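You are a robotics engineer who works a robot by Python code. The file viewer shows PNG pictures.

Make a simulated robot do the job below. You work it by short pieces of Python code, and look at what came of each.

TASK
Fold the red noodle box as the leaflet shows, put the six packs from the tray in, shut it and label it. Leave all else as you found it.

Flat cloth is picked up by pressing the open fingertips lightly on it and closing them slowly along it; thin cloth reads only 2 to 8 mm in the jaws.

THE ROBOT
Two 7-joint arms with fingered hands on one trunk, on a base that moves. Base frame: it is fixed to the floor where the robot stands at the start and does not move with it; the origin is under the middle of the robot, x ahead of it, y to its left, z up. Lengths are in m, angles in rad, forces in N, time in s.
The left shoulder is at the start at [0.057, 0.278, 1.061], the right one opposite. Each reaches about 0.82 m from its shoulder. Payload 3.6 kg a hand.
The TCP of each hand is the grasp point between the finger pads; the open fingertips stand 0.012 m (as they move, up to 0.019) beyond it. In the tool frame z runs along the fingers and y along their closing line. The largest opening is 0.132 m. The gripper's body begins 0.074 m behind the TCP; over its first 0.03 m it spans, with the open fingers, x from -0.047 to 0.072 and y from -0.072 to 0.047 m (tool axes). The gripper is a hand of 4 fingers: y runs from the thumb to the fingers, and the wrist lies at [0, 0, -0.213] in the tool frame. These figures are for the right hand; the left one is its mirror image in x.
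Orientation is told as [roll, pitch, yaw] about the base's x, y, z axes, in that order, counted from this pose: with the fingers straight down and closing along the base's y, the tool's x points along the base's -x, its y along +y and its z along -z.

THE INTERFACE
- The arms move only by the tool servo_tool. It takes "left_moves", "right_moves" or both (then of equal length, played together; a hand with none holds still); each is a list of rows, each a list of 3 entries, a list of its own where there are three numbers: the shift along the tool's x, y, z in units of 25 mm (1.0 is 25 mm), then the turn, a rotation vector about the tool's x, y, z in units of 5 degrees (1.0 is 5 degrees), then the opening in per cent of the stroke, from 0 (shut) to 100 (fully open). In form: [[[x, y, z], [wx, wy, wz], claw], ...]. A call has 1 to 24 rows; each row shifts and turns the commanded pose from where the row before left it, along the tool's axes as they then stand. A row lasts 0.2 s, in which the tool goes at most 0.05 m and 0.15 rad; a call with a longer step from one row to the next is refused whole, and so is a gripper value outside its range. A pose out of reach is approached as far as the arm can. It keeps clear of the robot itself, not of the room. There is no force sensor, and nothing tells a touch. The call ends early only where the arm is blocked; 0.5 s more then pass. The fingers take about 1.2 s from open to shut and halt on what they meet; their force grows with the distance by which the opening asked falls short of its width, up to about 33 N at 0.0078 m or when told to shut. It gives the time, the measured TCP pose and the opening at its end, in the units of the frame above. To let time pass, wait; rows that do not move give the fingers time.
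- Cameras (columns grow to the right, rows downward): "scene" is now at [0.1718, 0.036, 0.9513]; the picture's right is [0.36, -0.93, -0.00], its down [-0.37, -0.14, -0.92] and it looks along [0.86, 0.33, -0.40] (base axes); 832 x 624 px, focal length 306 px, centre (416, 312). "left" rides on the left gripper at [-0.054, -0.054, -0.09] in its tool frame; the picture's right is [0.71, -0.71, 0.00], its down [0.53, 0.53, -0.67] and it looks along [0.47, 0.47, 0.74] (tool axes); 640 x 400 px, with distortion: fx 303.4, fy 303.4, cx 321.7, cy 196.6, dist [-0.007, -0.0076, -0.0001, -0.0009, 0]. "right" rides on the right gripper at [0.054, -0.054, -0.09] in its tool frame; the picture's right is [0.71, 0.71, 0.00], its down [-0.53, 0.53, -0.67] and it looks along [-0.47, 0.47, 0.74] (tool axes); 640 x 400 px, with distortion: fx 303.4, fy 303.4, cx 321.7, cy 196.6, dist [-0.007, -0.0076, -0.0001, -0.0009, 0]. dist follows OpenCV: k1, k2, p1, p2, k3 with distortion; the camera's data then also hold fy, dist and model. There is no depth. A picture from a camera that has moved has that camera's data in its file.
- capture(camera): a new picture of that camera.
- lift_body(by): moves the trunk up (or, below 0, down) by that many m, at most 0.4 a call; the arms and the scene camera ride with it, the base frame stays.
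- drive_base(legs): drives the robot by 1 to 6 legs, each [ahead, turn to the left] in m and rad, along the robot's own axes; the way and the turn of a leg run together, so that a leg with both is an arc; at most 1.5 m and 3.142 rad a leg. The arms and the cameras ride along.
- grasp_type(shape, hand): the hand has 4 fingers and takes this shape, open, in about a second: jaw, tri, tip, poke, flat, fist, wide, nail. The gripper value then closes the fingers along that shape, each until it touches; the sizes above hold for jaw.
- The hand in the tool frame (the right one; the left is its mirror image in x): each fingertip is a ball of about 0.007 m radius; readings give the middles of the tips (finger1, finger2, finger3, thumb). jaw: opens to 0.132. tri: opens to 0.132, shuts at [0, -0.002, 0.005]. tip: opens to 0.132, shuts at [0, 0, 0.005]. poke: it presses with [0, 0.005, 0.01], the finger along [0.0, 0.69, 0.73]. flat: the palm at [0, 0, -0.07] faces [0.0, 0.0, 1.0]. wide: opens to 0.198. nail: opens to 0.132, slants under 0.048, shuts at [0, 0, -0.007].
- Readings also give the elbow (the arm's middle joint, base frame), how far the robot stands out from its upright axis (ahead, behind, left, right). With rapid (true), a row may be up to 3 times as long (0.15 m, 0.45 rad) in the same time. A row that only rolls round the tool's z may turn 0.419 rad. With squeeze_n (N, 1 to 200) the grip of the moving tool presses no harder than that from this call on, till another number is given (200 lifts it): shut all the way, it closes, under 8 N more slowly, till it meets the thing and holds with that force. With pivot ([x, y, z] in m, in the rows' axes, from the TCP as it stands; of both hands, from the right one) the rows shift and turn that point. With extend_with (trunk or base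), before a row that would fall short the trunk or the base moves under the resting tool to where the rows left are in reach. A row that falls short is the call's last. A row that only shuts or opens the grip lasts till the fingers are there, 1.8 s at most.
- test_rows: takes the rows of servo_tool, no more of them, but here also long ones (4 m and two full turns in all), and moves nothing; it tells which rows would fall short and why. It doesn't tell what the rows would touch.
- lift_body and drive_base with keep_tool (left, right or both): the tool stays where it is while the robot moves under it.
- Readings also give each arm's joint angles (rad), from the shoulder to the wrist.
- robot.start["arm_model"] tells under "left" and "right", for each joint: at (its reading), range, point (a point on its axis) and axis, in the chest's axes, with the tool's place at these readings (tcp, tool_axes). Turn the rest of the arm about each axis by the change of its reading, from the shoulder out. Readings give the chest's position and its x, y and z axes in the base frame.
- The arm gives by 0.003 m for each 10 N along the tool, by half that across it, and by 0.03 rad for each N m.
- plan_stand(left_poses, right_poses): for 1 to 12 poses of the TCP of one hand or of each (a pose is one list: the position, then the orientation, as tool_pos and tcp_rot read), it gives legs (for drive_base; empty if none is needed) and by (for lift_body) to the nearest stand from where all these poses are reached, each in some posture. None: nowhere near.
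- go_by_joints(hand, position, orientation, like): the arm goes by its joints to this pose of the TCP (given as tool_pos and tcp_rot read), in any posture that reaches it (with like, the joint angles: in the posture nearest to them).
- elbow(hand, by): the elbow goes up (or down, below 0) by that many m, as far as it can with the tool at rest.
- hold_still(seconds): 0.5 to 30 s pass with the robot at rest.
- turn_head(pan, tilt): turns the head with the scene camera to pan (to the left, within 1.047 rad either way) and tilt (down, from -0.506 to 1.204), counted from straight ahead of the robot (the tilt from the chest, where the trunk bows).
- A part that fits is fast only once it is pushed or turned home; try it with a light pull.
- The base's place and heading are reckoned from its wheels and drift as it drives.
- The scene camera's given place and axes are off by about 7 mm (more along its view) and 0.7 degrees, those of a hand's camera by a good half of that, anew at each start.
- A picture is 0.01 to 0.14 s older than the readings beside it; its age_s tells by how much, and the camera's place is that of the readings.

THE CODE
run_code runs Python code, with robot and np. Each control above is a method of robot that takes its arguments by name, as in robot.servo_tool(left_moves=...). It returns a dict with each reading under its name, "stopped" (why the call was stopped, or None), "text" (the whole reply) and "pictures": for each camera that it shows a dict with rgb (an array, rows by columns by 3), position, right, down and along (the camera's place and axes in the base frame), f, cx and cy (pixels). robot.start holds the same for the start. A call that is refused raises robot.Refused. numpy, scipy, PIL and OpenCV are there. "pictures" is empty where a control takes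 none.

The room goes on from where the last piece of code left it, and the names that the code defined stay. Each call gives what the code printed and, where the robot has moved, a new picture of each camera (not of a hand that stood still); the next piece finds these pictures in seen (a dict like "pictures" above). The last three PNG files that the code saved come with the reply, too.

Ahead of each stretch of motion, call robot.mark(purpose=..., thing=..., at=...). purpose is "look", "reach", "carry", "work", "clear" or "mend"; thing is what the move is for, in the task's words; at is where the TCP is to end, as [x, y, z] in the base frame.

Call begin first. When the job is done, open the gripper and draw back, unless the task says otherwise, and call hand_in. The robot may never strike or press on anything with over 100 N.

Request:
begin()

```text
The code runs in /workdir/runs/start0.
clock: 0.0
left_tool_pos: [0.4192, 0.2472, 0.9669]
left_tcp_rot: [0.001, 0.0, 0.0]
left_opening: 0.1316
left_shape: jaw
left_fingertips: [[-0.073, -0.0003, 0.0048], [-0.0007, 0.0734, 0.0045], [0.0727, -0.0002, 0.0056], [0.0005, -0.073, 0.0051]]
left_joint angles: [1.368, 1.105, -0.778, 1.965, -1.391, 1.911, -0.387]
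left_elbow: [0.2906, 0.4882, 1.0819]
right_tool_pos: [0.2857, -0.0514, 1.0628]
right_tcp_rot: [-0.001, 0.002, 0.001]
right_opening: 0.1319
right_shape: jaw
right_fingertips: [[0.0719, 0.0, 0.0053], [-0.0001, 0.0722, 0.0053], [-0.0723, 0.0002, 0.0055], [-0.0004, -0.0726, 0.0054]]
right_joint angles: [1.901, 0.63, -0.873, 1.974, 2.075, -1.855, 0.323]
right_elbow: [0.3463, -0.3143, 1.1832]
trunk travel left (down, up): [-0.325, 0.351]
robot x, y, heading: [-0.0021, 0.001, -0.003]
stands out: [0.5, 0.26, 0.558, 0.384]
chest position: [0.0172, 0.0003, 1.0476]
chest axes: [[0.9969, 0.0, -0.0788], [0.0, 1.0, 0.0], [0.0788, 0.0, 0.9969]]
head pan, tilt: [0.367, 0.407]
at 0 s; pictures: scene, right, left
```

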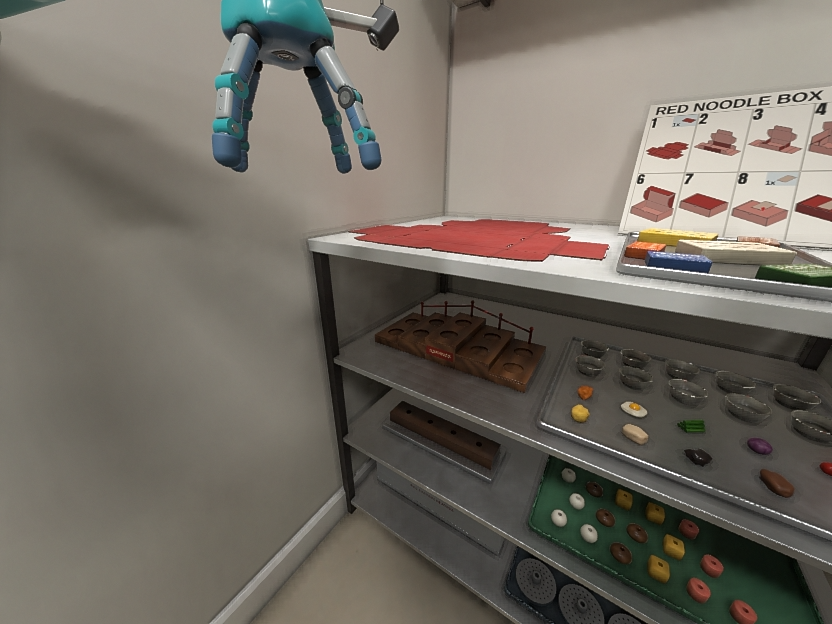

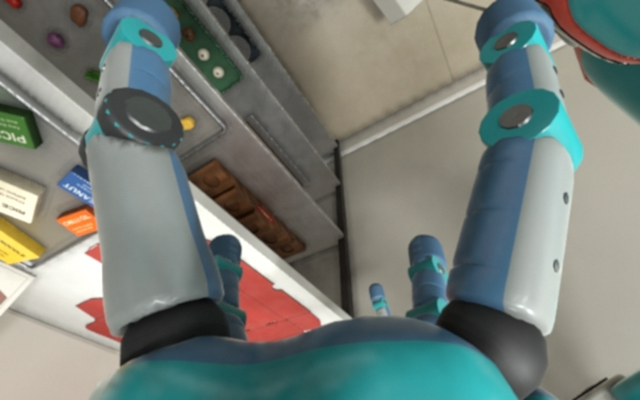

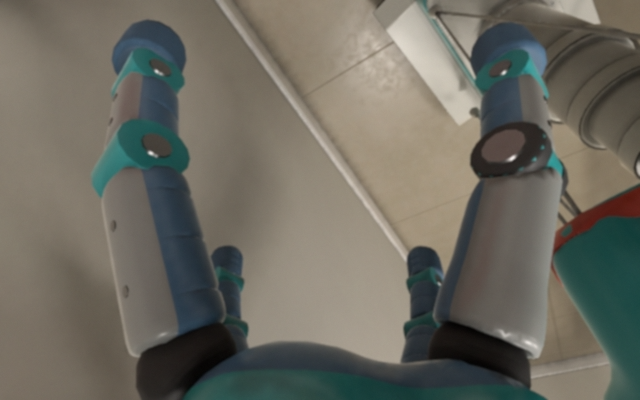

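```python
import pprint
s=robot.start
for k,v in s.items():
    if k=='pictures':
        for c,p in v.items():
            print(c,{kk:(vv if kk!='rgb' else vv.shape) for kk,vv in p.items()})
    else:
        print(k, v)
print([m for m in dir(robot) if not m.startswith('_')])
import os; print(os.listdir('.'))
```

```text
stopped None
text clock: 0.0
left_tool_pos: [0.4192, 0.2472, 0.9669]
left_tcp_rot: [0.001, 0.0, 0.0]
left_opening: 0.1316
left_shape: jaw
left_fingertips: [[-0.073, -0.0003, 0.0048], [-0.0007, 0.0734, 0.0045], [0.0727, -0.0002, 0.0056], [0.0005, -0.073, 0.0051]]
left_joint angles: [1.368, 1.105, -0.778, 1.965, -1.391, 1.911, -0.387]
left_elbow: [0.2906, 0.4882, 1.0819]
right_tool_pos: [0.2857, -0.0514, 1.0628]
right_tcp_rot: [-0.001, 0.002, 0.001]
right_opening: 0.1319
right_shape: jaw
right_fingertips: [[0.0719, 0.0, 0.0053], [-0.0001, 0.0722, 0.0053], [-0.0723, 0.0002, 0.0055], [-0.0004, -0.0726, 0.0054]]
right_joint angles: [1.901, 0.63, -0.873, 1.974, 2.075, -1.855, 0.323]
right_elbow: [0.3463, -0.3143, 1.1832]
trunk travel left (down, up): [-0.325, 0.351]
robot x, y, heading: [-0.0021, 0.001, -0.003]
stands out: [0.5, 0.26, 0.558, 0.384]
chest position: [0.0172, 0.0003, 1.0476]
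chest axes: [[0.9969, 0.0, -0.0788], [0.0, 1.0, 0.0], [0.0788, 0.0, 0.9969]]
head pan, tilt: [0.367, 0.407]
clock 0.0
left_tool_pos [0.4192, 0.2472, 0.9669]
left_tcp_rot [0.001, 0.0, 0.0]
left_opening 0.1316
left_shape jaw
left_fingertips [[-0.073, -0.0003, 0.0048], [-0.0007, 0.0734, 0.0045], [0.0727, -0.0002, 0.0056], [0.0005, -0.073, 0.0051]]
left_joint angles [1.368, 1.105, -0.778, 1.965, -1.391, 1.911, -0.387]
left_elbow [0.2906, 0.4882, 1.0819]
right_tool_pos [0.2857, -0.0514, 1.0628]
right_tcp_rot [-0.001, 0.002, 0.001]
right_opening 0.1319
right_shape jaw
right_fingertips [[0.0719, 0.0, 0.0053], [-0.0001, 0.0722, 0.0053], [-0.0723, 0.0002, 0.0055], [-0.0004, -0.0726, 0.0054]]
right_joint angles [1.901, 0.63, -0.873, 1.974, 2.075, -1.855, 0.323]
right_elbow [0.3463, -0.3143, 1.1832]
trunk travel left (down, up) [-0.325, 0.351]
robot x, y, heading [-0.0021, 0.001, -0.003]
stands out [0.5, 0.26, 0.558, 0.384]
chest position [0.0172, 0.0003, 1.0476]
chest axes [[0.9969, 0.0, -0.0788], [0.0, 1.0, 0.0], [0.0788, 0.0, 0.9969]]
head pan, tilt [0.367, 0.407]
scene {'position': array([0.1718, 0.036 , 0.9513]), 'right': array([ 3.591e-01, -9.333e-01, -3.000e-04]), 'down': array([-0.3707, -0.1424, -0.9178]), 'along': array([ 0.8565,  0.3297, -0.3971]), 'f': 305.8, 'cx': 416.0, 'cy': 312.0, 'age_s': 0.094, 'rgb': (624, 832, 3)}
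right {'position': array([ 0.2316, -0.1041,  1.1532]), 'right': array([-7.071e-01,  7.071e-01,  6.000e-04]), 'down': array([0.527 , 0.5265, 0.6671]), 'along': array([ 0.4715,  0.472 , -0.7449]), 'f': 303.4, 'cx': 321.7, 'cy': 196.6, 'fy': 303.4, 'dist': array([-0.007 , -0.0076, -0.0001, -0.0009,  0.    ]), 'model': 'radial', 'age_s': 0.095, 'rgb': (400, 640, 3)}
left {'position': array([0.4739, 0.1925, 1.0588]), 'right': array([-7.072e-01, -7.070e-01, -3.000e-04]), 'down': array([-0.5266,  0.5263,  0.6676]), 'along': array([-0.4718,  0.4724, -0.7445]), 'f': 303.4, 'cx': 321.7, 'cy': 196.6, 'fy': 303.4, 'dist': array([-0.007 , -0.0076, -0.0001, -0.0009,  0.    ]), 'model': 'radial', 'age_s': 0.085, 'rgb': (400, 640, 3)}
arm_model {'left': {'at': [1.36799, 1.10479, -0.77877, 1.96542, -1.3919, 1.91148, -0.38799], 'range': [[-1.15192, 2.96706], [-0.40143, 2.56563], [-2.56563, 2.56563], [0.03491, 2.51327], [-2.86234, 2.86234], [-2.00713, 2.00713], [-3.00197, 3.00197]], 'point': [[0.0189, 0.2145, 0.0014], [0.0386, 0.2778, 0.0168], [0.1021, 0.3461, 0.0243], [0.269, 0.4868, 0.0543], [0.3248, 0.4189, 0.0945], [0.3891, 0.248, 0.1654], [0.3935, 0.248, 0.1106]], 'axis': [[0.0003, -0.9553, -0.2956], [0.2005, -0.2895, 0.936], [-0.679, -0.7298, -0.0803], [0.3619, -0.2375, -0.9015], [-0.3287, 0.8724, -0.3618], [0.9228, 0.3781, 0.0734], [-0.0795, 0.0005, 0.9968]], 'slides': [False, False, False, False, False, False, False], 'tcp': [0.4061, 0.2479, -0.0468], 'tool_axes': [[-0.9968, 0.0002, -0.0795], [0.0002, 1.0, -0.0005], [0.0795, -0.0005, -0.9968]]}, 'right': {'at': [1.89997, 0.63094, -0.87284, 1.97397, 2.07607, -1.85494, 0.32236], 'range': [[-1.15192, 2.96706], [-0.40143, 2.56563], [-2.56563, 2.56563], [0.03491, 2.51327], [-2.86234, 2.86234], [-2.00713, 2.00713], [-3.00197, 3.00197]],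 'point': [[0.0189, -0.2146, 0.0014], [0.0379, -0.2748, 0.0269], [0.1216, -0.2954, 0.0633], [0.3178, -0.3173, 0.1612], [0.3121, -0.2291, 0.2002], [0.2483, -0.0508, 0.2503], [0.2526, -0.0508, 0.1955]], 'axis': [[-0.0003, -0.9553, 0.2955], [0.3241, -0.2796, -0.9037], [0.8946, -0.22, 0.3889], [-0.446, -0.3864, 0.8073], [-0.3258, 0.9102, 0.2557], [0.9453, 0.3174, 0.0747], [0.0787, 0.0001, -0.9969]], 'slides': [False, False, False, False, False, False, False], 'tcp': [0.2651, -0.0508, 0.0381], 'tool_axes': [[-0.9969, -0.0006, -0.0787], [-0.0006, 1.0, 0.0001], [0.0787, 0.0001, -0.9969]]}}
['Refused', 'start']
['now.json', '.link', '.new', '.mark', '.shown', 'printed.txt', 'pics']
at 0 s; pictures: none, as the robot has not moved
```

```python
import numpy as np, cv2
from PIL import Image
from scipy.spatial.transform import Rotation as Rot
np.set_printoptions(precision=4, suppress=True, linewidth=160)
def crop(p, box, scale=4, name='crop.png', grid=None):
    rgb = p['rgb'] if isinstance(p,dict) else p
    x0,y0,x1,y1=box
    im=cv2.resize(np.ascontiguousarray(rgb[y0:y1,x0:x1]),None,fx=scale,fy=scale,interpolation=cv2.INTER_CUBIC)
    if grid:
        for x in range((x0//grid+1)*grid,x1,grid):
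            X=int((x-x0+0.5)*scale); cv2.line(im,(X,0),(X,8),(0,255,255),1); cv2.putText(im,str(x),(X-12,20),cv2.FONT_HERSHEY_SIMPLEX,0.38,(0,255,255),1)
        for y in range((y0//grid+1)*grid,y1,grid):
            Y=int((y-y0+0.5)*scale); cv2.line(im,(0,Y),(8,Y),(0,255,255),1); cv2.putText(im,str(y),(10,Y+4),cv2.FONT_HERSHEY_SIMPLEX,0.38,(0,255,255),1)
    Image.fromarray(im).save(name); return im
def ray(p,u,v):
    x=(u-p['cx'])/p['f']; y=(v-p['cy'])/p.get('fy',p['f'])
    if 'dist' in p:
        K=np.array([[p['f'],0,p['cx']],[0,p['fy'],p['cy']],[0,0,1]])
        x,y=cv2.undistortPoints(np.array([[[u,v]]],float),K,np.array(p['dist'],float))[0,0]
    d=np.array(p['along'])+x*np.array(p['right'])+y*np.array(p['down'])
    return np.array(p['position'],float), d/np.linalg.norm(d)
def onz(p,u,v,z):
    o,d=ray(p,u,v); return o+d*(z-o[2])/d[2]
def proj(p,P):
    P=np.atleast_2d(np.array(P,float))-np.array(p['position'])
    z=P@np.array(p['along']); x=P@np.array(p['right'])/z; y=P@np.array(p['down'])/z
    if 'dist' in p:
        k1,k2,p1,p2,k3=p['dist']; r2=x*x+y*y; k=1+k1*r2+k2*r2*r2+k3*r2**3
        x,y=x*k+2*p1*x*y+p2*(r2+2*x*x), y*k+p1*(r2+2*y*y)+2*p2*x*y
    return np.stack([p['cx']+p['f']*x,p['cy']+p.get('fy',p['f'])*y],1)
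def tri(obs):
    A=np.zeros((3,3));b=np.zeros(3)
    for p,u,v in obs:
        o,d=ray(p,u,v); M=np.eye(3)-np.outer(d,d); A+=M; b+=M@o
    X=np.linalg.solve(A,b)
    return X,[float(np.linalg.norm(proj(p,X)[0]-[u,v])) for p,u,v in obs]
P0=robot.start['pictures']['scene']
crop(P0,(600,70,832,300),5,'a.png',20)
crop(P0,(290,180,640,300),3,'b.png',20)
```

```text
at 0 s; pictures: a.png, b.png
```

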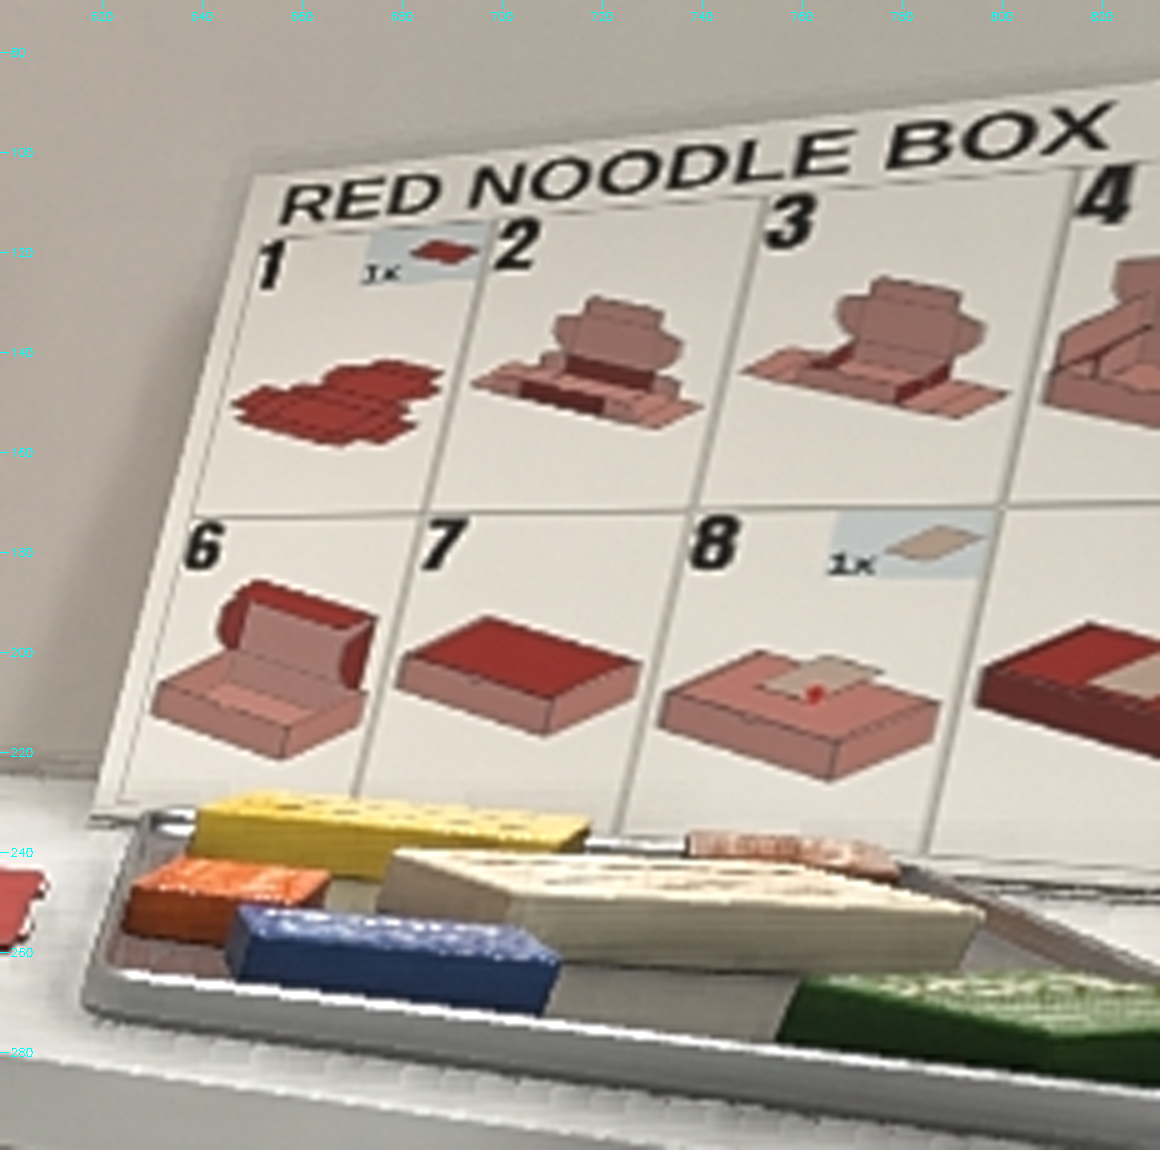

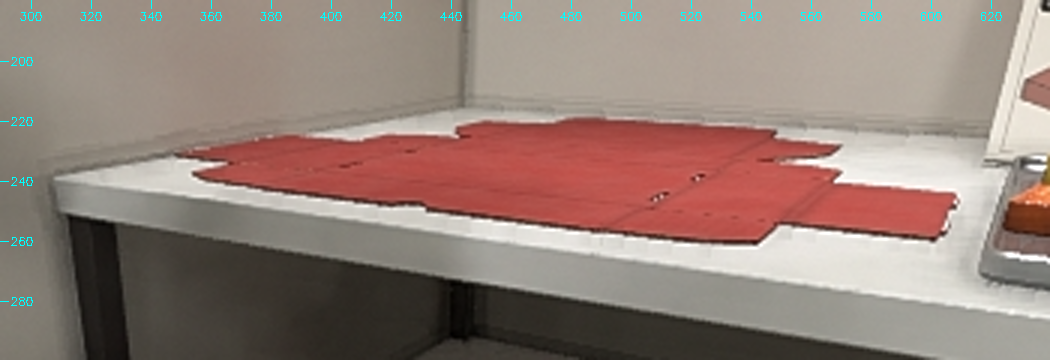

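```python
robot.mark(purpose="look", thing="red noodle box, leaflet and tray", at=[0.419,0.247,1.267])
r=robot.lift_body(by=0.3)
r=robot.turn_head(pan=0.0, tilt=0.55)
print(r['text'])
P1=r['pictures'].get('scene')
```

```text
clock: 5.4
left_tool_pos: [0.4188, 0.2486, 1.2675]
left_tcp_rot: [0.001, 0.002, 0.0]
left_opening: 0.1316
left_shape: jaw
left_fingertips: [[-0.073, -0.0003, 0.0048], [-0.0007, 0.0734, 0.0045], [0.0727, -0.0002, 0.0056], [0.0005, -0.073, 0.0051]]
left_joint angles: [1.302, 1.052, -0.799, 1.897, -1.431, 1.916, -0.436]
left_elbow: [0.2782, 0.4796, 1.3806]
right_tool_pos: [0.2855, -0.0497, 1.3627]
right_tcp_rot: [-0.001, 0.002, 0.001]
right_opening: 0.1319
right_shape: jaw
right_fingertips: [[0.0719, 0.0, 0.0053], [-0.0001, 0.0722, 0.0053], [-0.0723, 0.0002, 0.0055], [-0.0004, -0.0726, 0.0054]]
right_joint angles: [1.772, 0.579, -0.836, 1.93, 2.019, -1.911, 0.288]
right_elbow: [0.3364, -0.3141, 1.4696]
trunk travel left (down, up): [-0.625, 0.051]
robot x, y, heading: [-0.0021, 0.001, -0.003]
stands out: [0.5, 0.26, 0.553, 0.38]
chest position: [0.0022, 0.0009, 1.349]
chest axes: [[1.0, 0.0, -0.0016], [0.0, 1.0, 0.0], [0.0016, 0.0, 1.0]]
head pan, tilt: [-0.002, 0.548]
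at 5 s; pictures: scene, right, left
```

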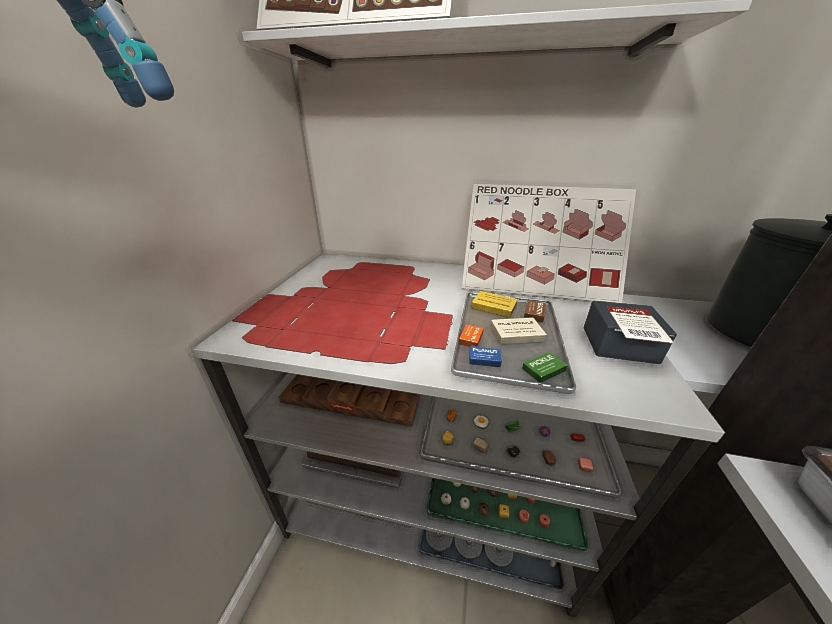

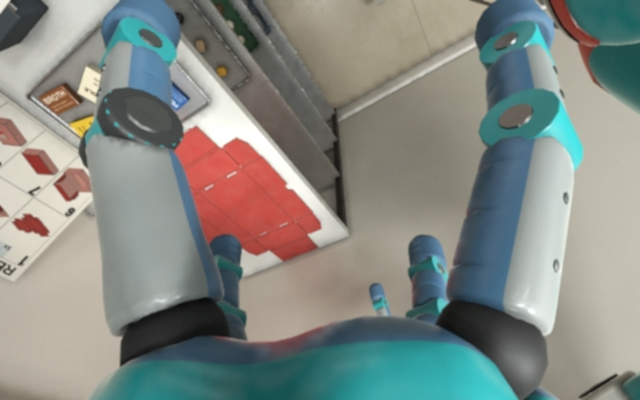

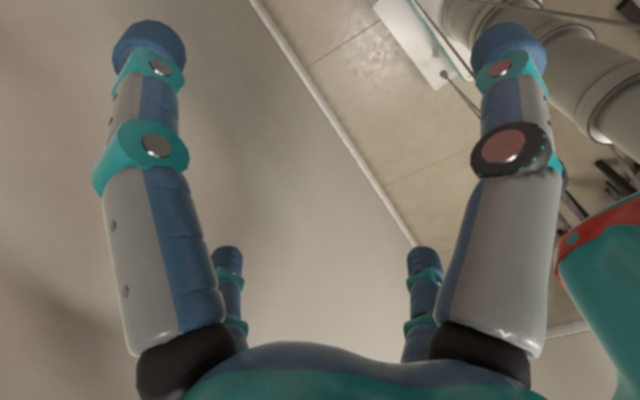

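```python
P1=seen['scene']; print({k:v for k,v in P1.items() if k!='rgb'})
crop(P1,(455,175,645,310),7,'a.png',20)
crop(P1,(185,240,465,380),5,'b.png',20)
crop(P1,(440,270,730,450),4,'c.png',20)
R1=seen['right']
```

```text
{'position': array([ 0.173 , -0.    ,  1.2438]), 'right': array([-0.001, -1.   ,  0.   ]), 'down': array([-0.522 ,  0.0005, -0.8529]), 'along': array([ 0.8529, -0.0008, -0.522 ]), 'f': 305.8, 'cx': 416.0, 'cy': 312.0, 'age_s': 0.089}
at 5 s; pictures: a.png, b.png, c.png
```

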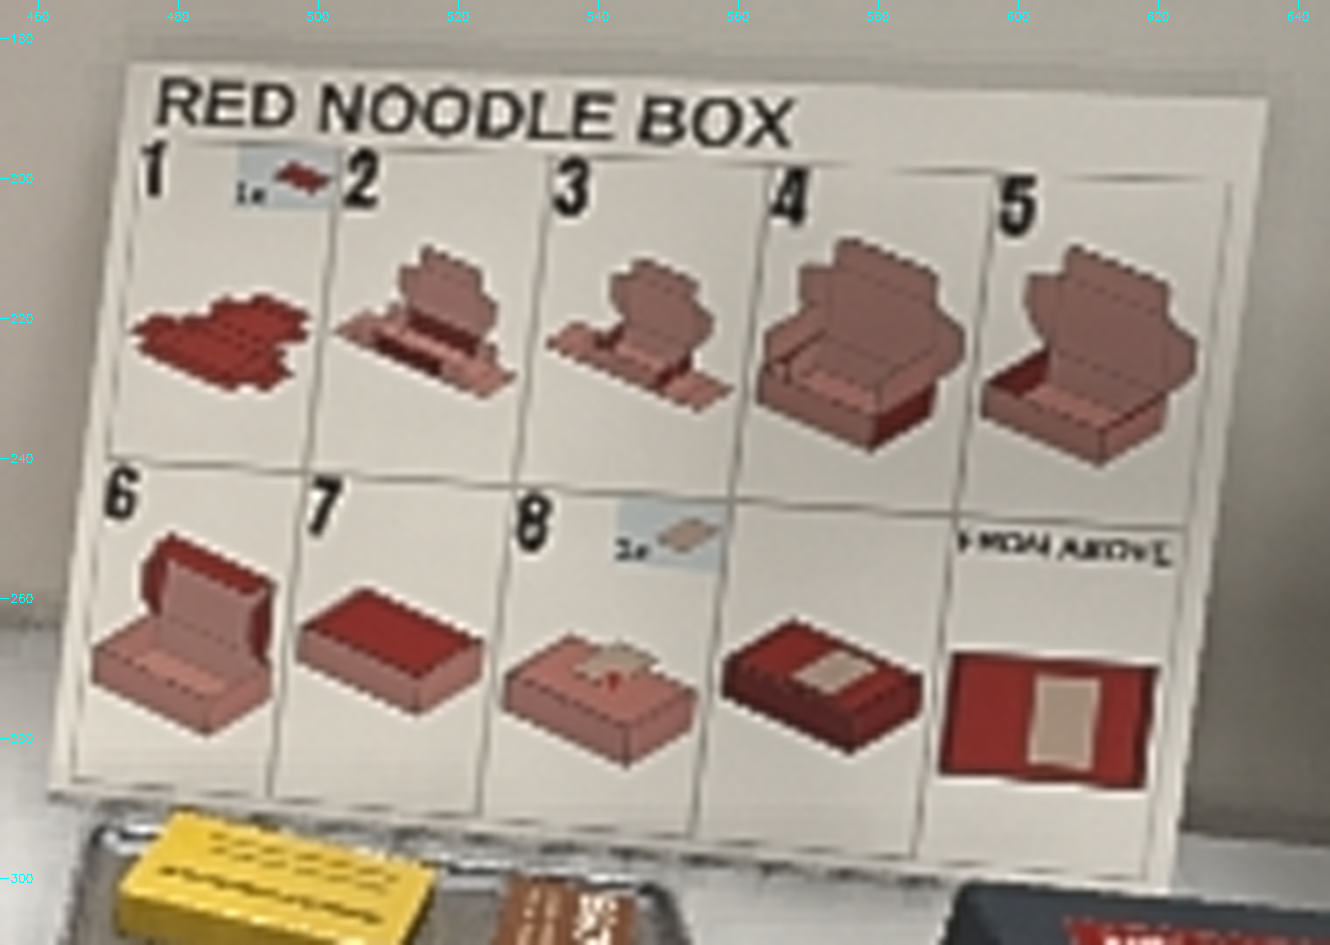

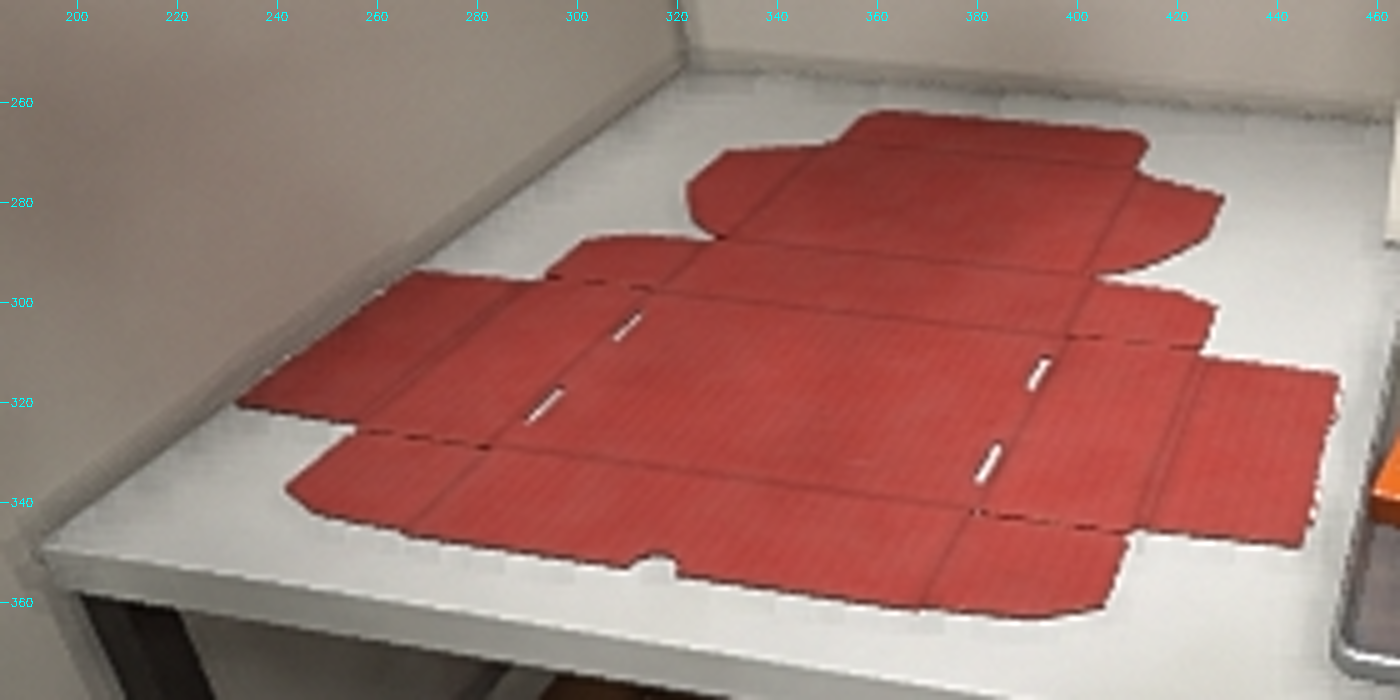

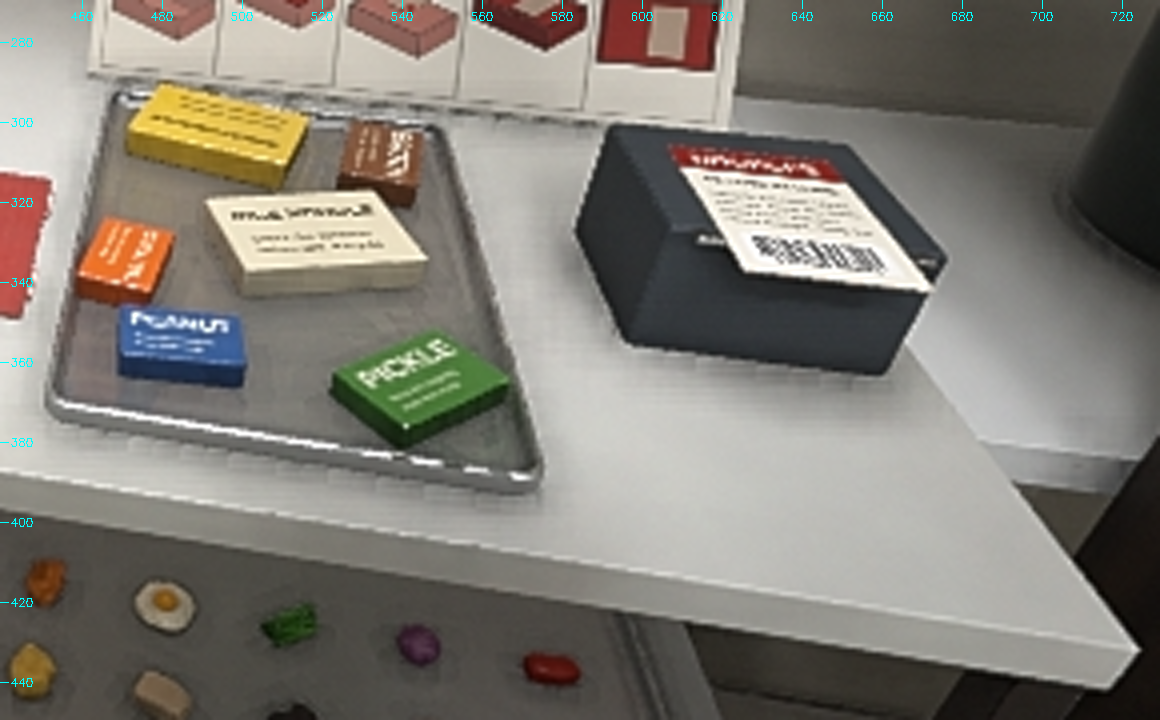

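```python
for n,a,b in [('FL',(307.5,238),(192.5,349)),('BL',(445,216),(322,254)),('Rn',(601.5,259),(445,349)),('Rf',(608,244.5),(452,314.5)),('Ln',(348,231),(232,320)),('slot1',(509,245.5),(382.3,332.3)),('slot2',(522.5,238.5),(392.3,314)),('leaf TL',(650,105),(473,183.5)),('leaf BL',(618,234),(461.5,287.5))]:
    print(n,tri([(P0,*a),(P1,*b)]))
def plan(p,z,x0,x1,y0,y1,res=0.001,name='plan.png',step=0.05,T=None):
    # picture up=+x, left=+y
    xs=np.arange(x1,x0,-res); ys=np.arange(y1,y0,-res)
    X,Y=np.meshgrid(xs,ys,indexing='ij')
    Pw=np.stack([X.ravel(),Y.ravel(),np.full(X.size,z)],1)
    if T is not None: Pw=T(Pw)
    uv=proj(p,Pw).astype(np.float32)
    im=cv2.remap(p['rgb'],uv[:,0].reshape(X.shape),uv[:,1].reshape(X.shape),cv2.INTER_CUBIC)
    if step:
        for x in np.arange(np.ceil(x0/step)*step,x1,step):
            r_=int(round((x1-x)/res)); cv2.line(im,(0,r_),(10,r_),(0,255,255),1); cv2.putText(im,'%.2f'%x,(12,r_+4),cv2.FONT_HERSHEY_SIMPLEX,0.4,(0,255,255),1)
            for y in np.arange(np.ceil(y0/step)*step,y1,step):
                c=int(round((y1-y)/res)); cv2.drawMarker(im,(c,r_),(0,255,255),cv2.MARKER_CROSS,5,1)
        for y in np.arange(np.ceil(y0/step)*step,y1,step):
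            c=int(round((y1-y)/res)); cv2.line(im,(c,0),(c,10),(0,255,255),1); cv2.putText(im,'%.2f'%y,(c-14,22),cv2.FONT_HERSHEY_SIMPLEX,0.4,(0,255,255),1)
    if name: Image.fromarray(im).save(name)
    return im
plan(P1,0.85,0.3,1.3,-0.75,0.65,0.001,'a.png',0.1);
```

```text
FL (array([0.6803, 0.4682, 0.8427]), [0.16413739691770368, 0.15022241304811518])
BL (array([1.2554, 0.346 , 0.8342]), [0.6619217481594305, 0.6206126813352084])
Rn (array([ 0.6767, -0.0594,  0.8454]), [1.1909617056246686, 0.7483523475056033])
Rf (array([ 0.8153, -0.089 ,  0.8435]), [0.4315296215614782, 0.29311052730964243])
Ln (array([0.7928, 0.4438, 0.842 ]), [0.10837782704549369, 0.15528433261191738])
slot1 (array([0.7383, 0.0766, 0.8442]), [0.5786924927132598, 0.465737512493629])
slot2 (array([0.8152, 0.0587, 0.8451]), [0.36312832611234186, 0.30151640893924603])
leaf TL (array([ 1.1035, -0.1604,  1.1021]), [1.177317440914758, 0.7983765754227035])
leaf BL (array([ 0.9651, -0.1319,  0.8423]), [0.32755758225213427, 0.230879302249438])
at 5 s; pictures: a.png
```

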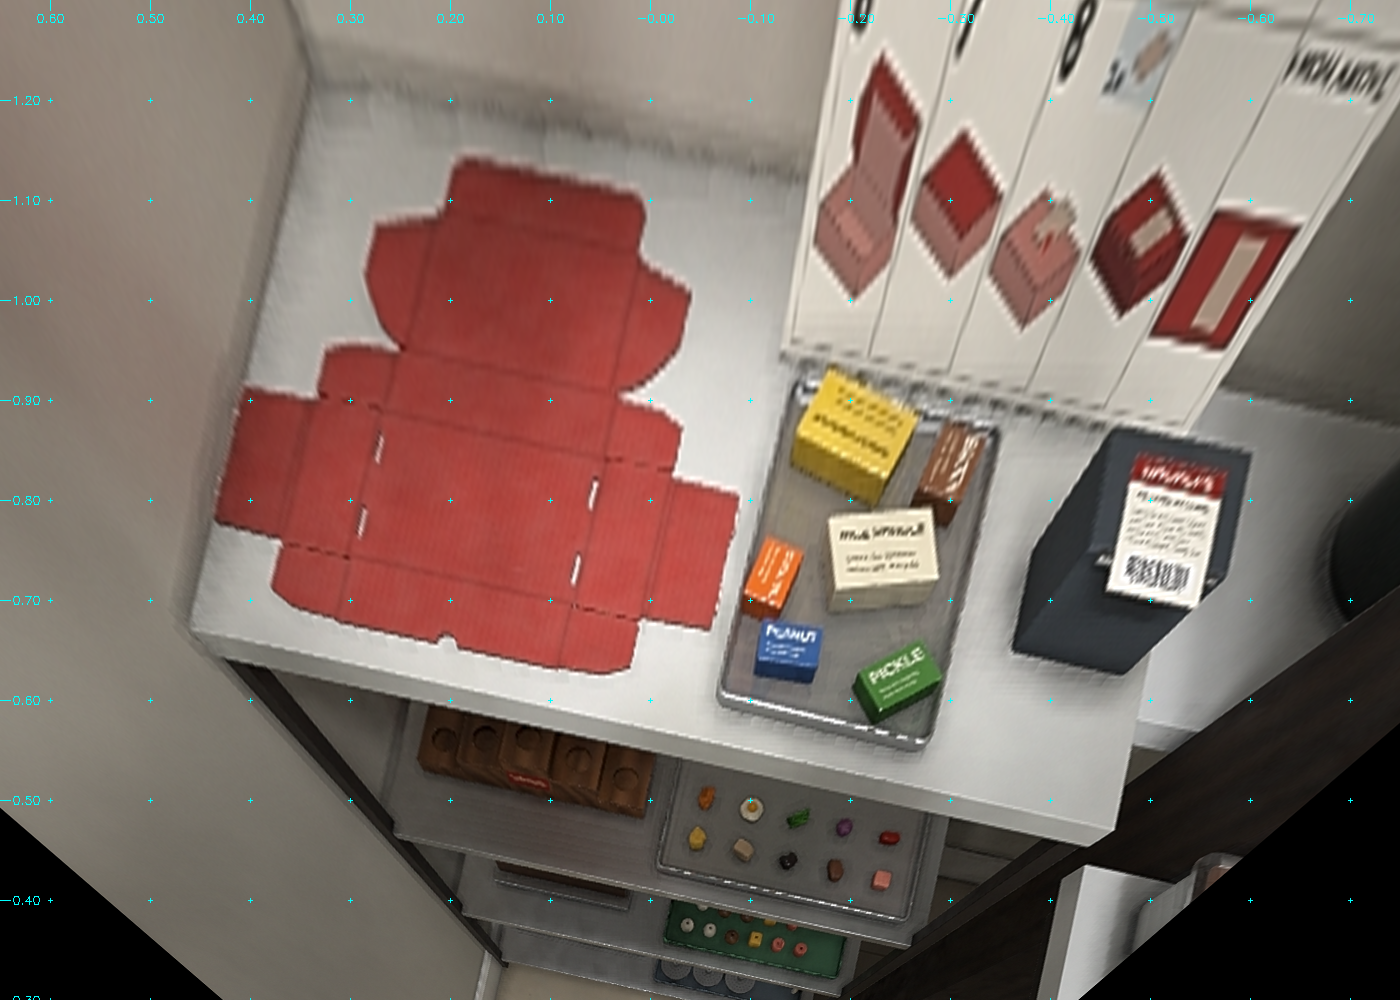

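```python
ZT=0.842
a=onz(P1,192.5,349,ZT); b=onz(P1,724.5,432,ZT); print(a,b)
d=a-b; TH=np.arctan2(d[1],d[0])-np.pi/2; print(TH)
RT=Rot.from_euler('z',TH).as_matrix()
def T2W(P): return np.array(P,float)@RT.T
def W2T(P): return np.array(P,float)@RT
print(W2T(a),W2T(b),W2T(onz(P1,322,254,ZT)))
plan(P1,ZT+0.002,0.52,1.18,0.02,0.66,0.0006,'a.png',0.05,T=T2W)
crop(P0,(335,205,485,260),9,'b.png',10)
crop(P0,(470,205,620,270),9,'c.png',10)
print('right table',W2T(onz(P1,724,454,ZT)),W2T(onz(P1,832,605,ZT)))
print('skirting',W2T(onz(P1,283,540,0)),W2T(onz(P1,240,623,0)), 'leg', W2T(onz(P1,288,538,0)),W2T(onz(P1,572,614,0)))
print('left elbow',W2T([0.2782, 0.4796, 1.3806]))
```

```text
[0.681  0.4692 0.842 ] [ 0.4765 -0.4734  0.842 ]
-0.21366827487826479
[0.566 0.603 0.842] [ 0.566  -0.3616  0.842 ] [1.1345 0.596  0.842 ]
right table [ 0.5233 -0.3378  0.842 ] [ 0.3587 -0.3399  0.842 ]
skirting [0.5573 0.5985 0.    ] [0.3421 0.6012 0.    ] leg [0.5665 0.5848 0.    ] [ 0.5679 -0.353   0.    ]
left elbow [0.1702 0.5277 1.3806]
at 5 s; pictures: a.png, b.png, c.png
```

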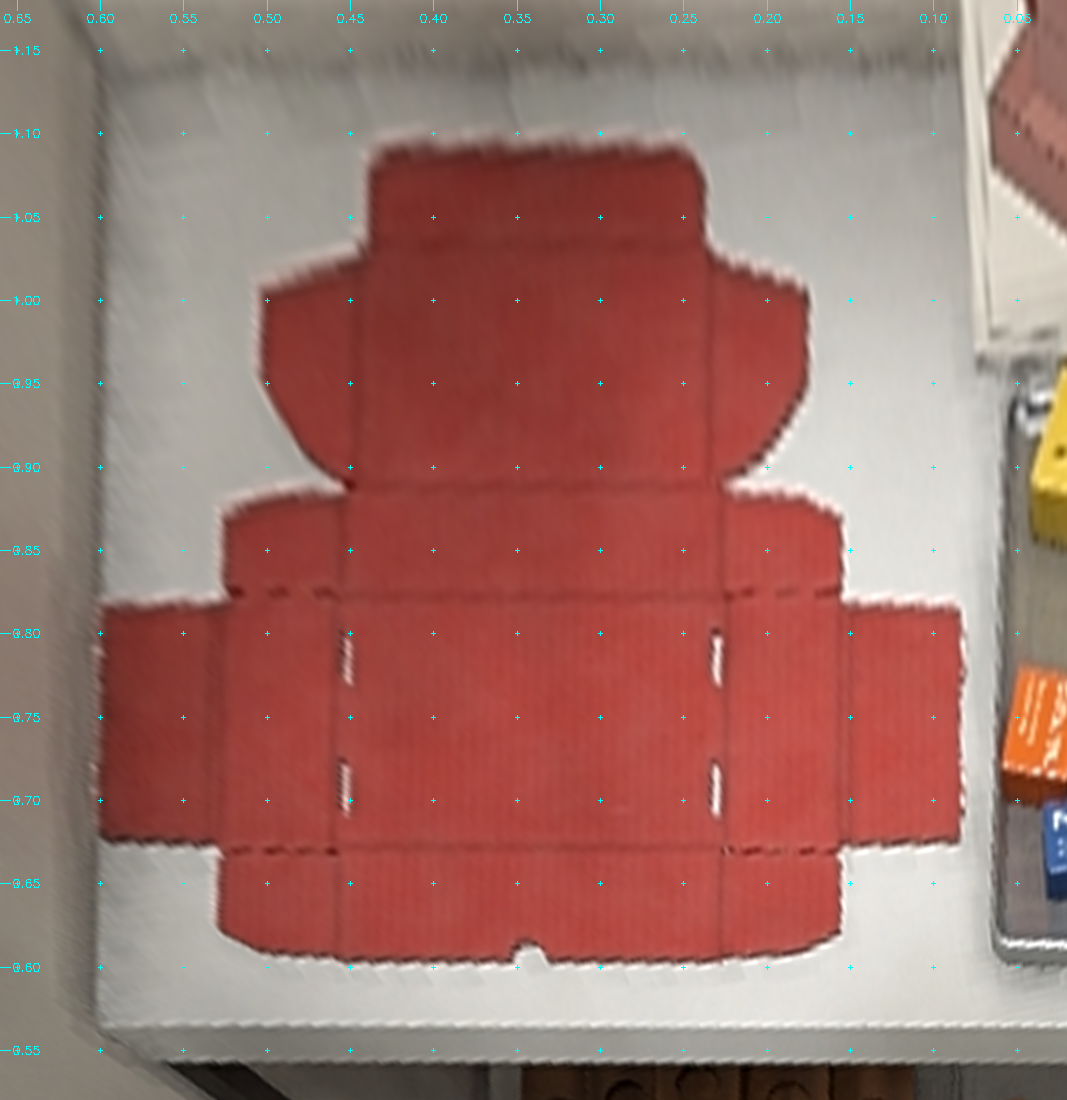

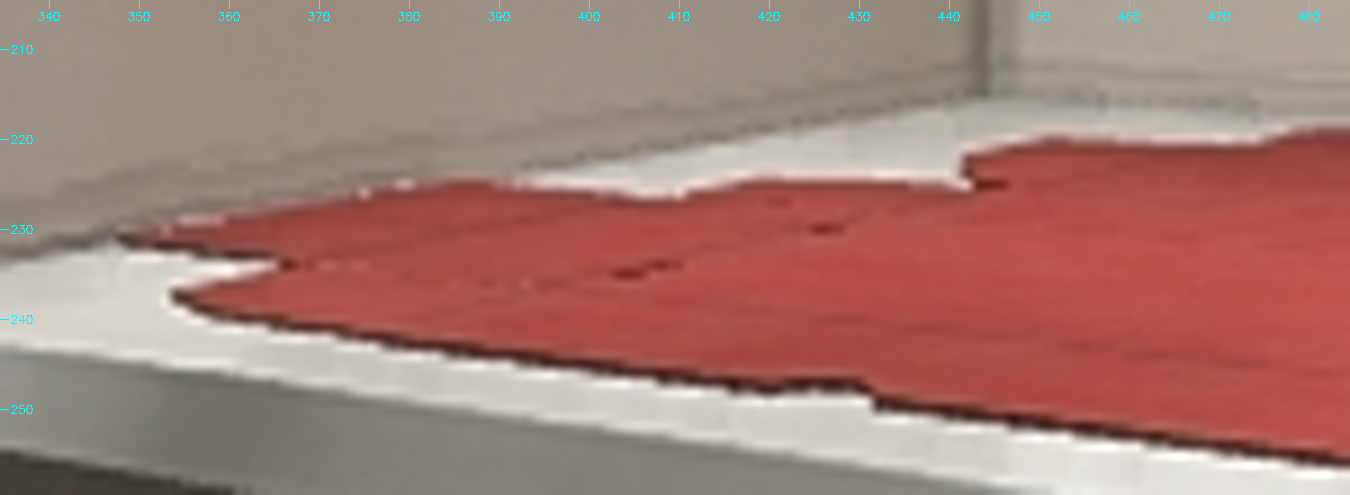

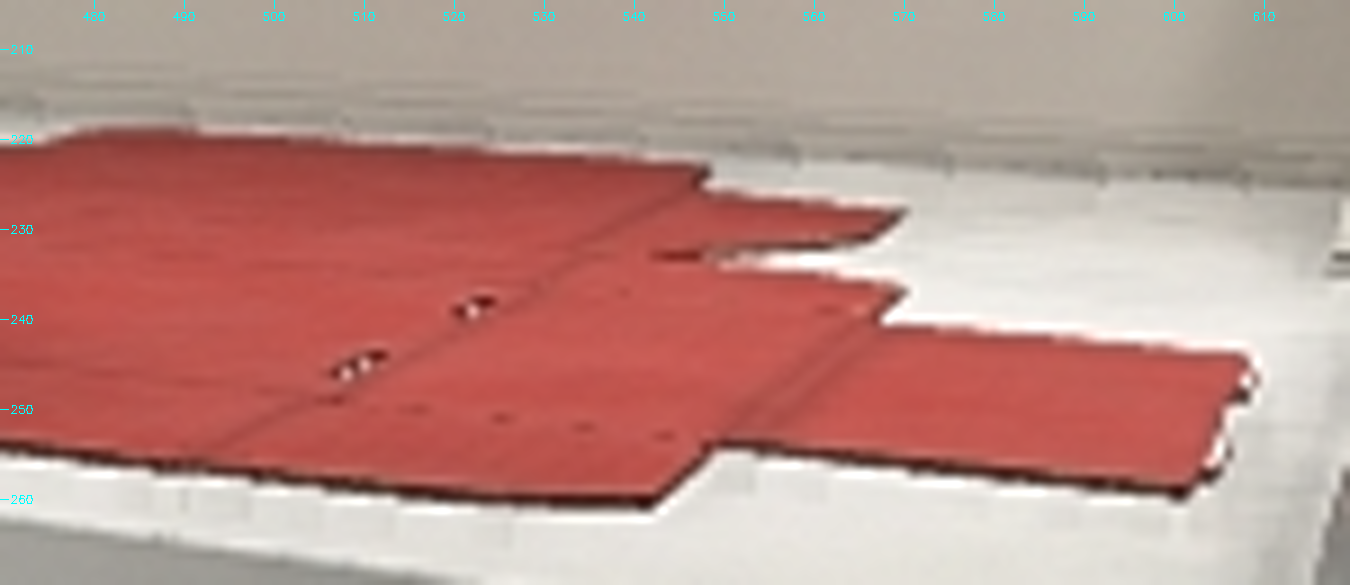

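```python
AM=robot.start['arm_model']
def fk(side,q):
    m=AM[side]; R=np.eye(3); t=np.zeros(3); pts=[];axs=[]
    for i in range(7):
        p=np.array(m['point'][i]); a=np.array(m['axis'][i]); a=a/np.linalg.norm(a)
        pts.append(R@p+t); axs.append(R@a)
        th=q[i]-m['at'][i]; K=np.array([[0,-a[2],a[1]],[a[2],0,-a[0]],[-a[1],a[0],0]])
        Ri=np.eye(3)+np.sin(th)*K+(1-np.cos(th))*K@K
        t=R@(p-Ri@p)+t; R=R@Ri
    return R@np.array(m['tcp'])+t, R@np.array(m['tool_axes']).T, np.array(pts), np.array(axs)
for side in ['left','right']:
    p,R,pts,axs=fk(side,r[side+'_joint angles'])
    C=np.array(r['chest axes']).T; c=np.array(r['chest position'])
    print(side,C@p+c,r[side+'_tool_pos'],'elbow',C@pts[3]+c,r[side+'_elbow']); print((C@R).round(3))
    print([np.linalg.norm(pts[i+1]-pts[i]).round(3) for i in range(6)])
    p,R,pts,axs=fk(side,np.zeros(7)); print(p,pts,axs)
crop(P0,(195,0,415,185),5,'a.png',20)
crop(P1,(50,0,200,120),7,'b.png',20)
# wall shelf
print('wall shelf', [W2T(ray(P1,u,v)[0]+ray(P1,u,v)[1]*(1.145-W2T(ray(P1,u,v)[0])[0])/W2T(ray(P1,u,v)[1])[0]) for u,v in [(300,58),(680,44)]])
```

```text
left [0.4195 0.2491 1.2687] [0.4188, 0.2486, 1.2675] elbow [0.2793 0.4813 1.3802] [0.2782, 0.4796, 1.3806]
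[[-1.    -0.     0.001]
 [ 0.     1.    -0.   ]
 [-0.001 -0.    -1.   ]]
[np.float64(0.068), np.float64(0.094), np.float64(0.22), np.float64(0.097), np.float64(0.196), np.float64(0.055)]
[ 0.0196  0.2827 -0.8114] [[ 0.0189  0.2145  0.0014]
 [ 0.0189  0.2826  0.0014]
 [ 0.019   0.2826 -0.0922]
 [ 0.0484  0.2827 -0.3105]
 [ 0.0193  0.2826 -0.4027]
 [ 0.0194  0.2827 -0.5986]
 [ 0.0195  0.2827 -0.6535]] [[ 0.0003 -0.9553 -0.2956]
 [ 1.      0.0001  0.001 ]
 [-0.001  -0.0001  1.    ]
 [ 0.     -1.     -0.0001]
 [-0.001  -0.0001  1.    ]
 [ 0.0001 -1.     -0.0001]
 [-0.0009 -0.0001  1.    ]]
right [ 0.2855 -0.0495  1.3644] [0.2855, -0.0497, 1.3627] elbow [ 0.3367 -0.3131  1.4692] [0.3364, -0.3141, 1.4696]
[[-1.    -0.002 -0.001]
 [-0.002  1.    -0.   ]
 [ 0.001 -0.    -1.   ]]
[np.float64(0.068), np.float64(0.094), np.float64(0.22), np.float64(0.097), np.float64(0.196), np.float64(0.055)]
[ 0.0197 -0.2826 -0.8114] [[ 0.0189 -0.2146  0.0014]
 [ 0.019  -0.2827  0.0014]
 [ 0.019  -0.2827 -0.0922]
 [ 0.0485 -0.2827 -0.3106]
 [ 0.0194 -0.2826 -0.4027]
 [ 0.0196 -0.2826 -0.5986]
 [ 0.0196 -0.2826 -0.6536]] [[-0.0003 -0.9553  0.2955]
 [-1.      0.0001 -0.001 ]
 [ 0.001   0.0001 -1.    ]
 [-0.0001 -1.     -0.0001]
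 [ 0.0009  0.0001 -1.    ]
 [-0.     -1.     -0.0001]
 [ 0.0008  0.0001 -1.    ]]
wall shelf [array([1.145 , 0.5691, 1.3983]), array([ 1.145 , -0.3417,  1.3942])]
at 5 s; pictures: a.png, b.png
```

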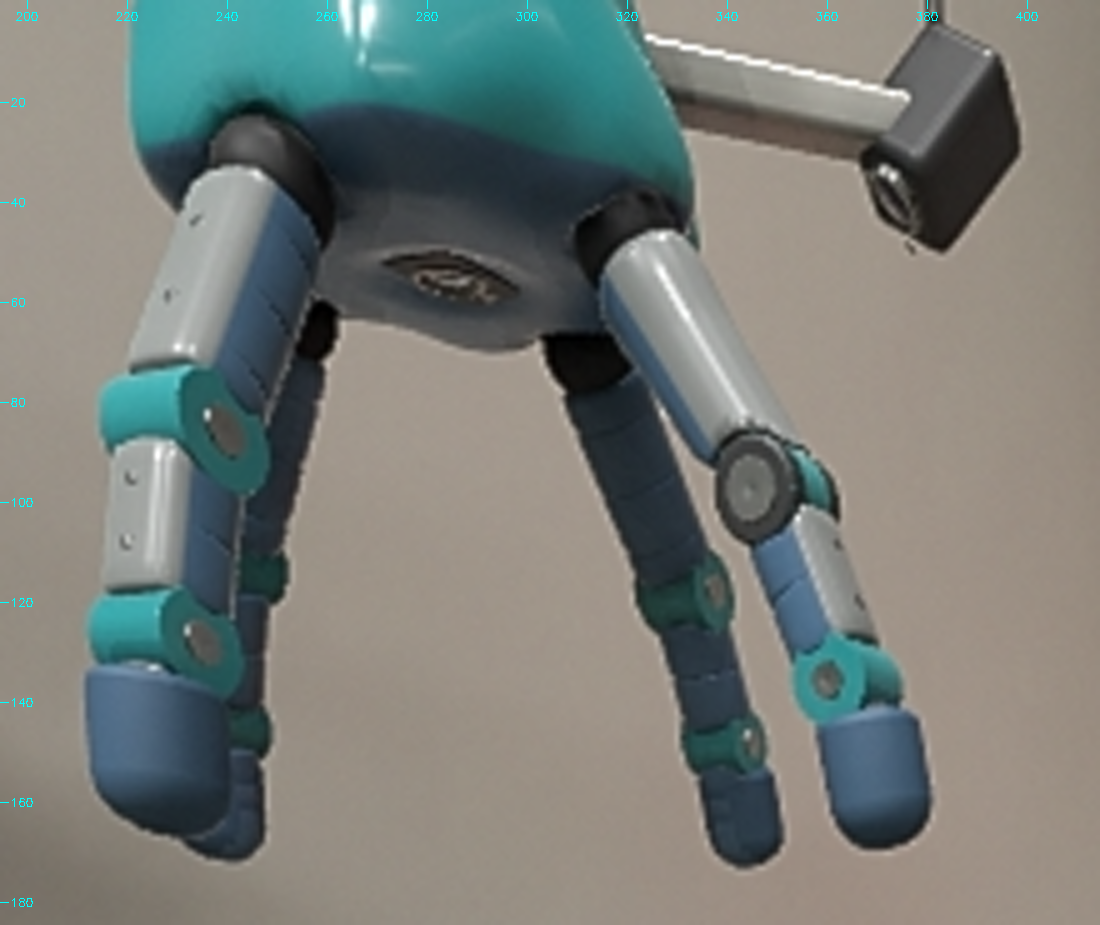

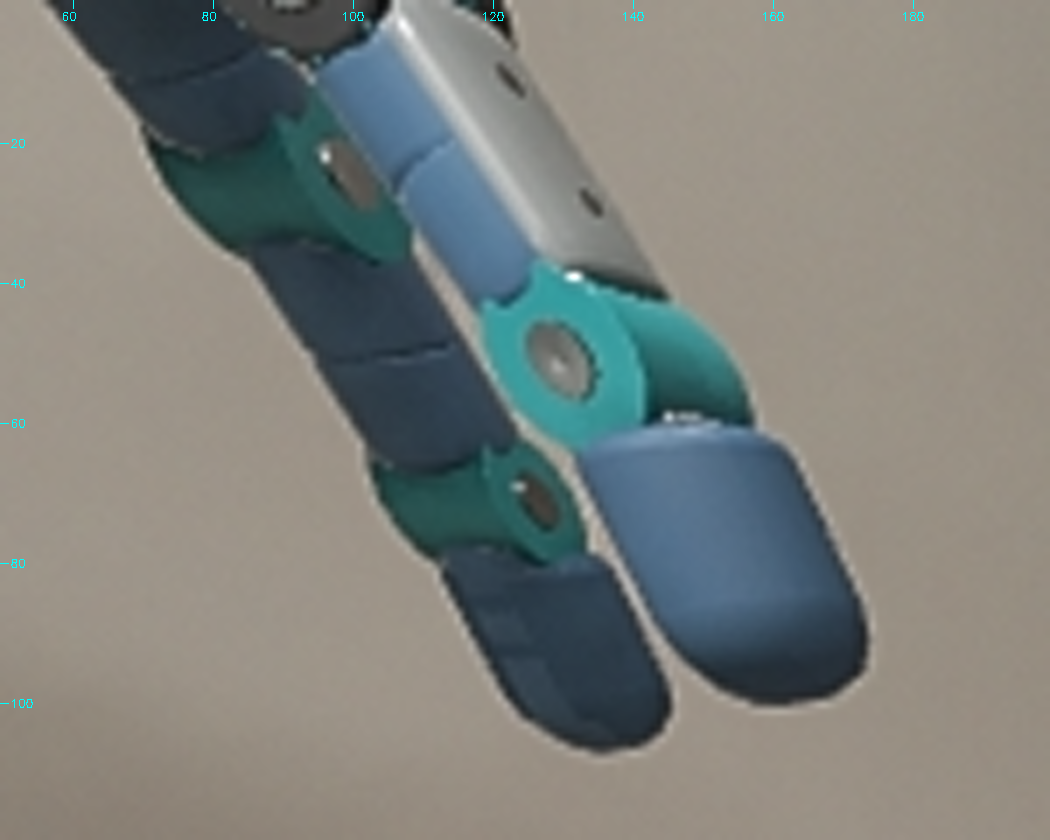

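```python
L0=robot.start['pictures']['left']; R0=robot.start['pictures']['right']; L1=seen['left']
crop(L0,(340,0,640,300),4,'a.png',20); crop(L1,(340,0,640,300),4,'b.png',20)
print(tri([(L0,375,10),(L1,374,8)]),tri([(L0,458,125),(L1,432,88)]))
for z in [0.1,0.2,0.3]:
    print(z,onz(L0,458,125,z),onz(L0,375,10,z),onz(R0,390,22,z))
# wall: skirting foot line in the left camera
for u,v in [(222,0),(300,105),(408,255)]:
    print(W2T(onz(L0,u,v,0)))
# dark post at right
for u,v in [(607,592),(640,623)]: print('post foot',W2T(onz(P1,u,v,0)))
crop(P1,(560,150,832,624),2,'c.png',20);
```

```text
(array([ -4.2267,   0.5696, -18.9522]), [0.11195166573853718, 0.17590220666271825]) (array([-0.1839,  0.2229,  0.1672]), [0.6175628988274302, 0.45058162012116487])
0.1 [-0.2335  0.2234  0.1   ] [0.2488 0.211  0.1   ] [0.238  0.2014 0.1   ]
0.2 [-0.1598  0.2201  0.2   ] [0.2723 0.209  0.2   ] [0.2374 0.1724 0.2   ]
0.3 [-0.086   0.2169  0.3   ] [0.2958 0.2071 0.3   ] [0.2368 0.1434 0.3   ]
[0.4449 0.6269 0.    ]
[0.0492 0.6244 0.    ]
[-1.0152  0.6318  0.    ]
post foot [ 0.6448 -0.4705  0.    ]
post foot [ 0.5892 -0.5434  0.    ]
at 5 s; pictures: a.png, b.png, c.png
```

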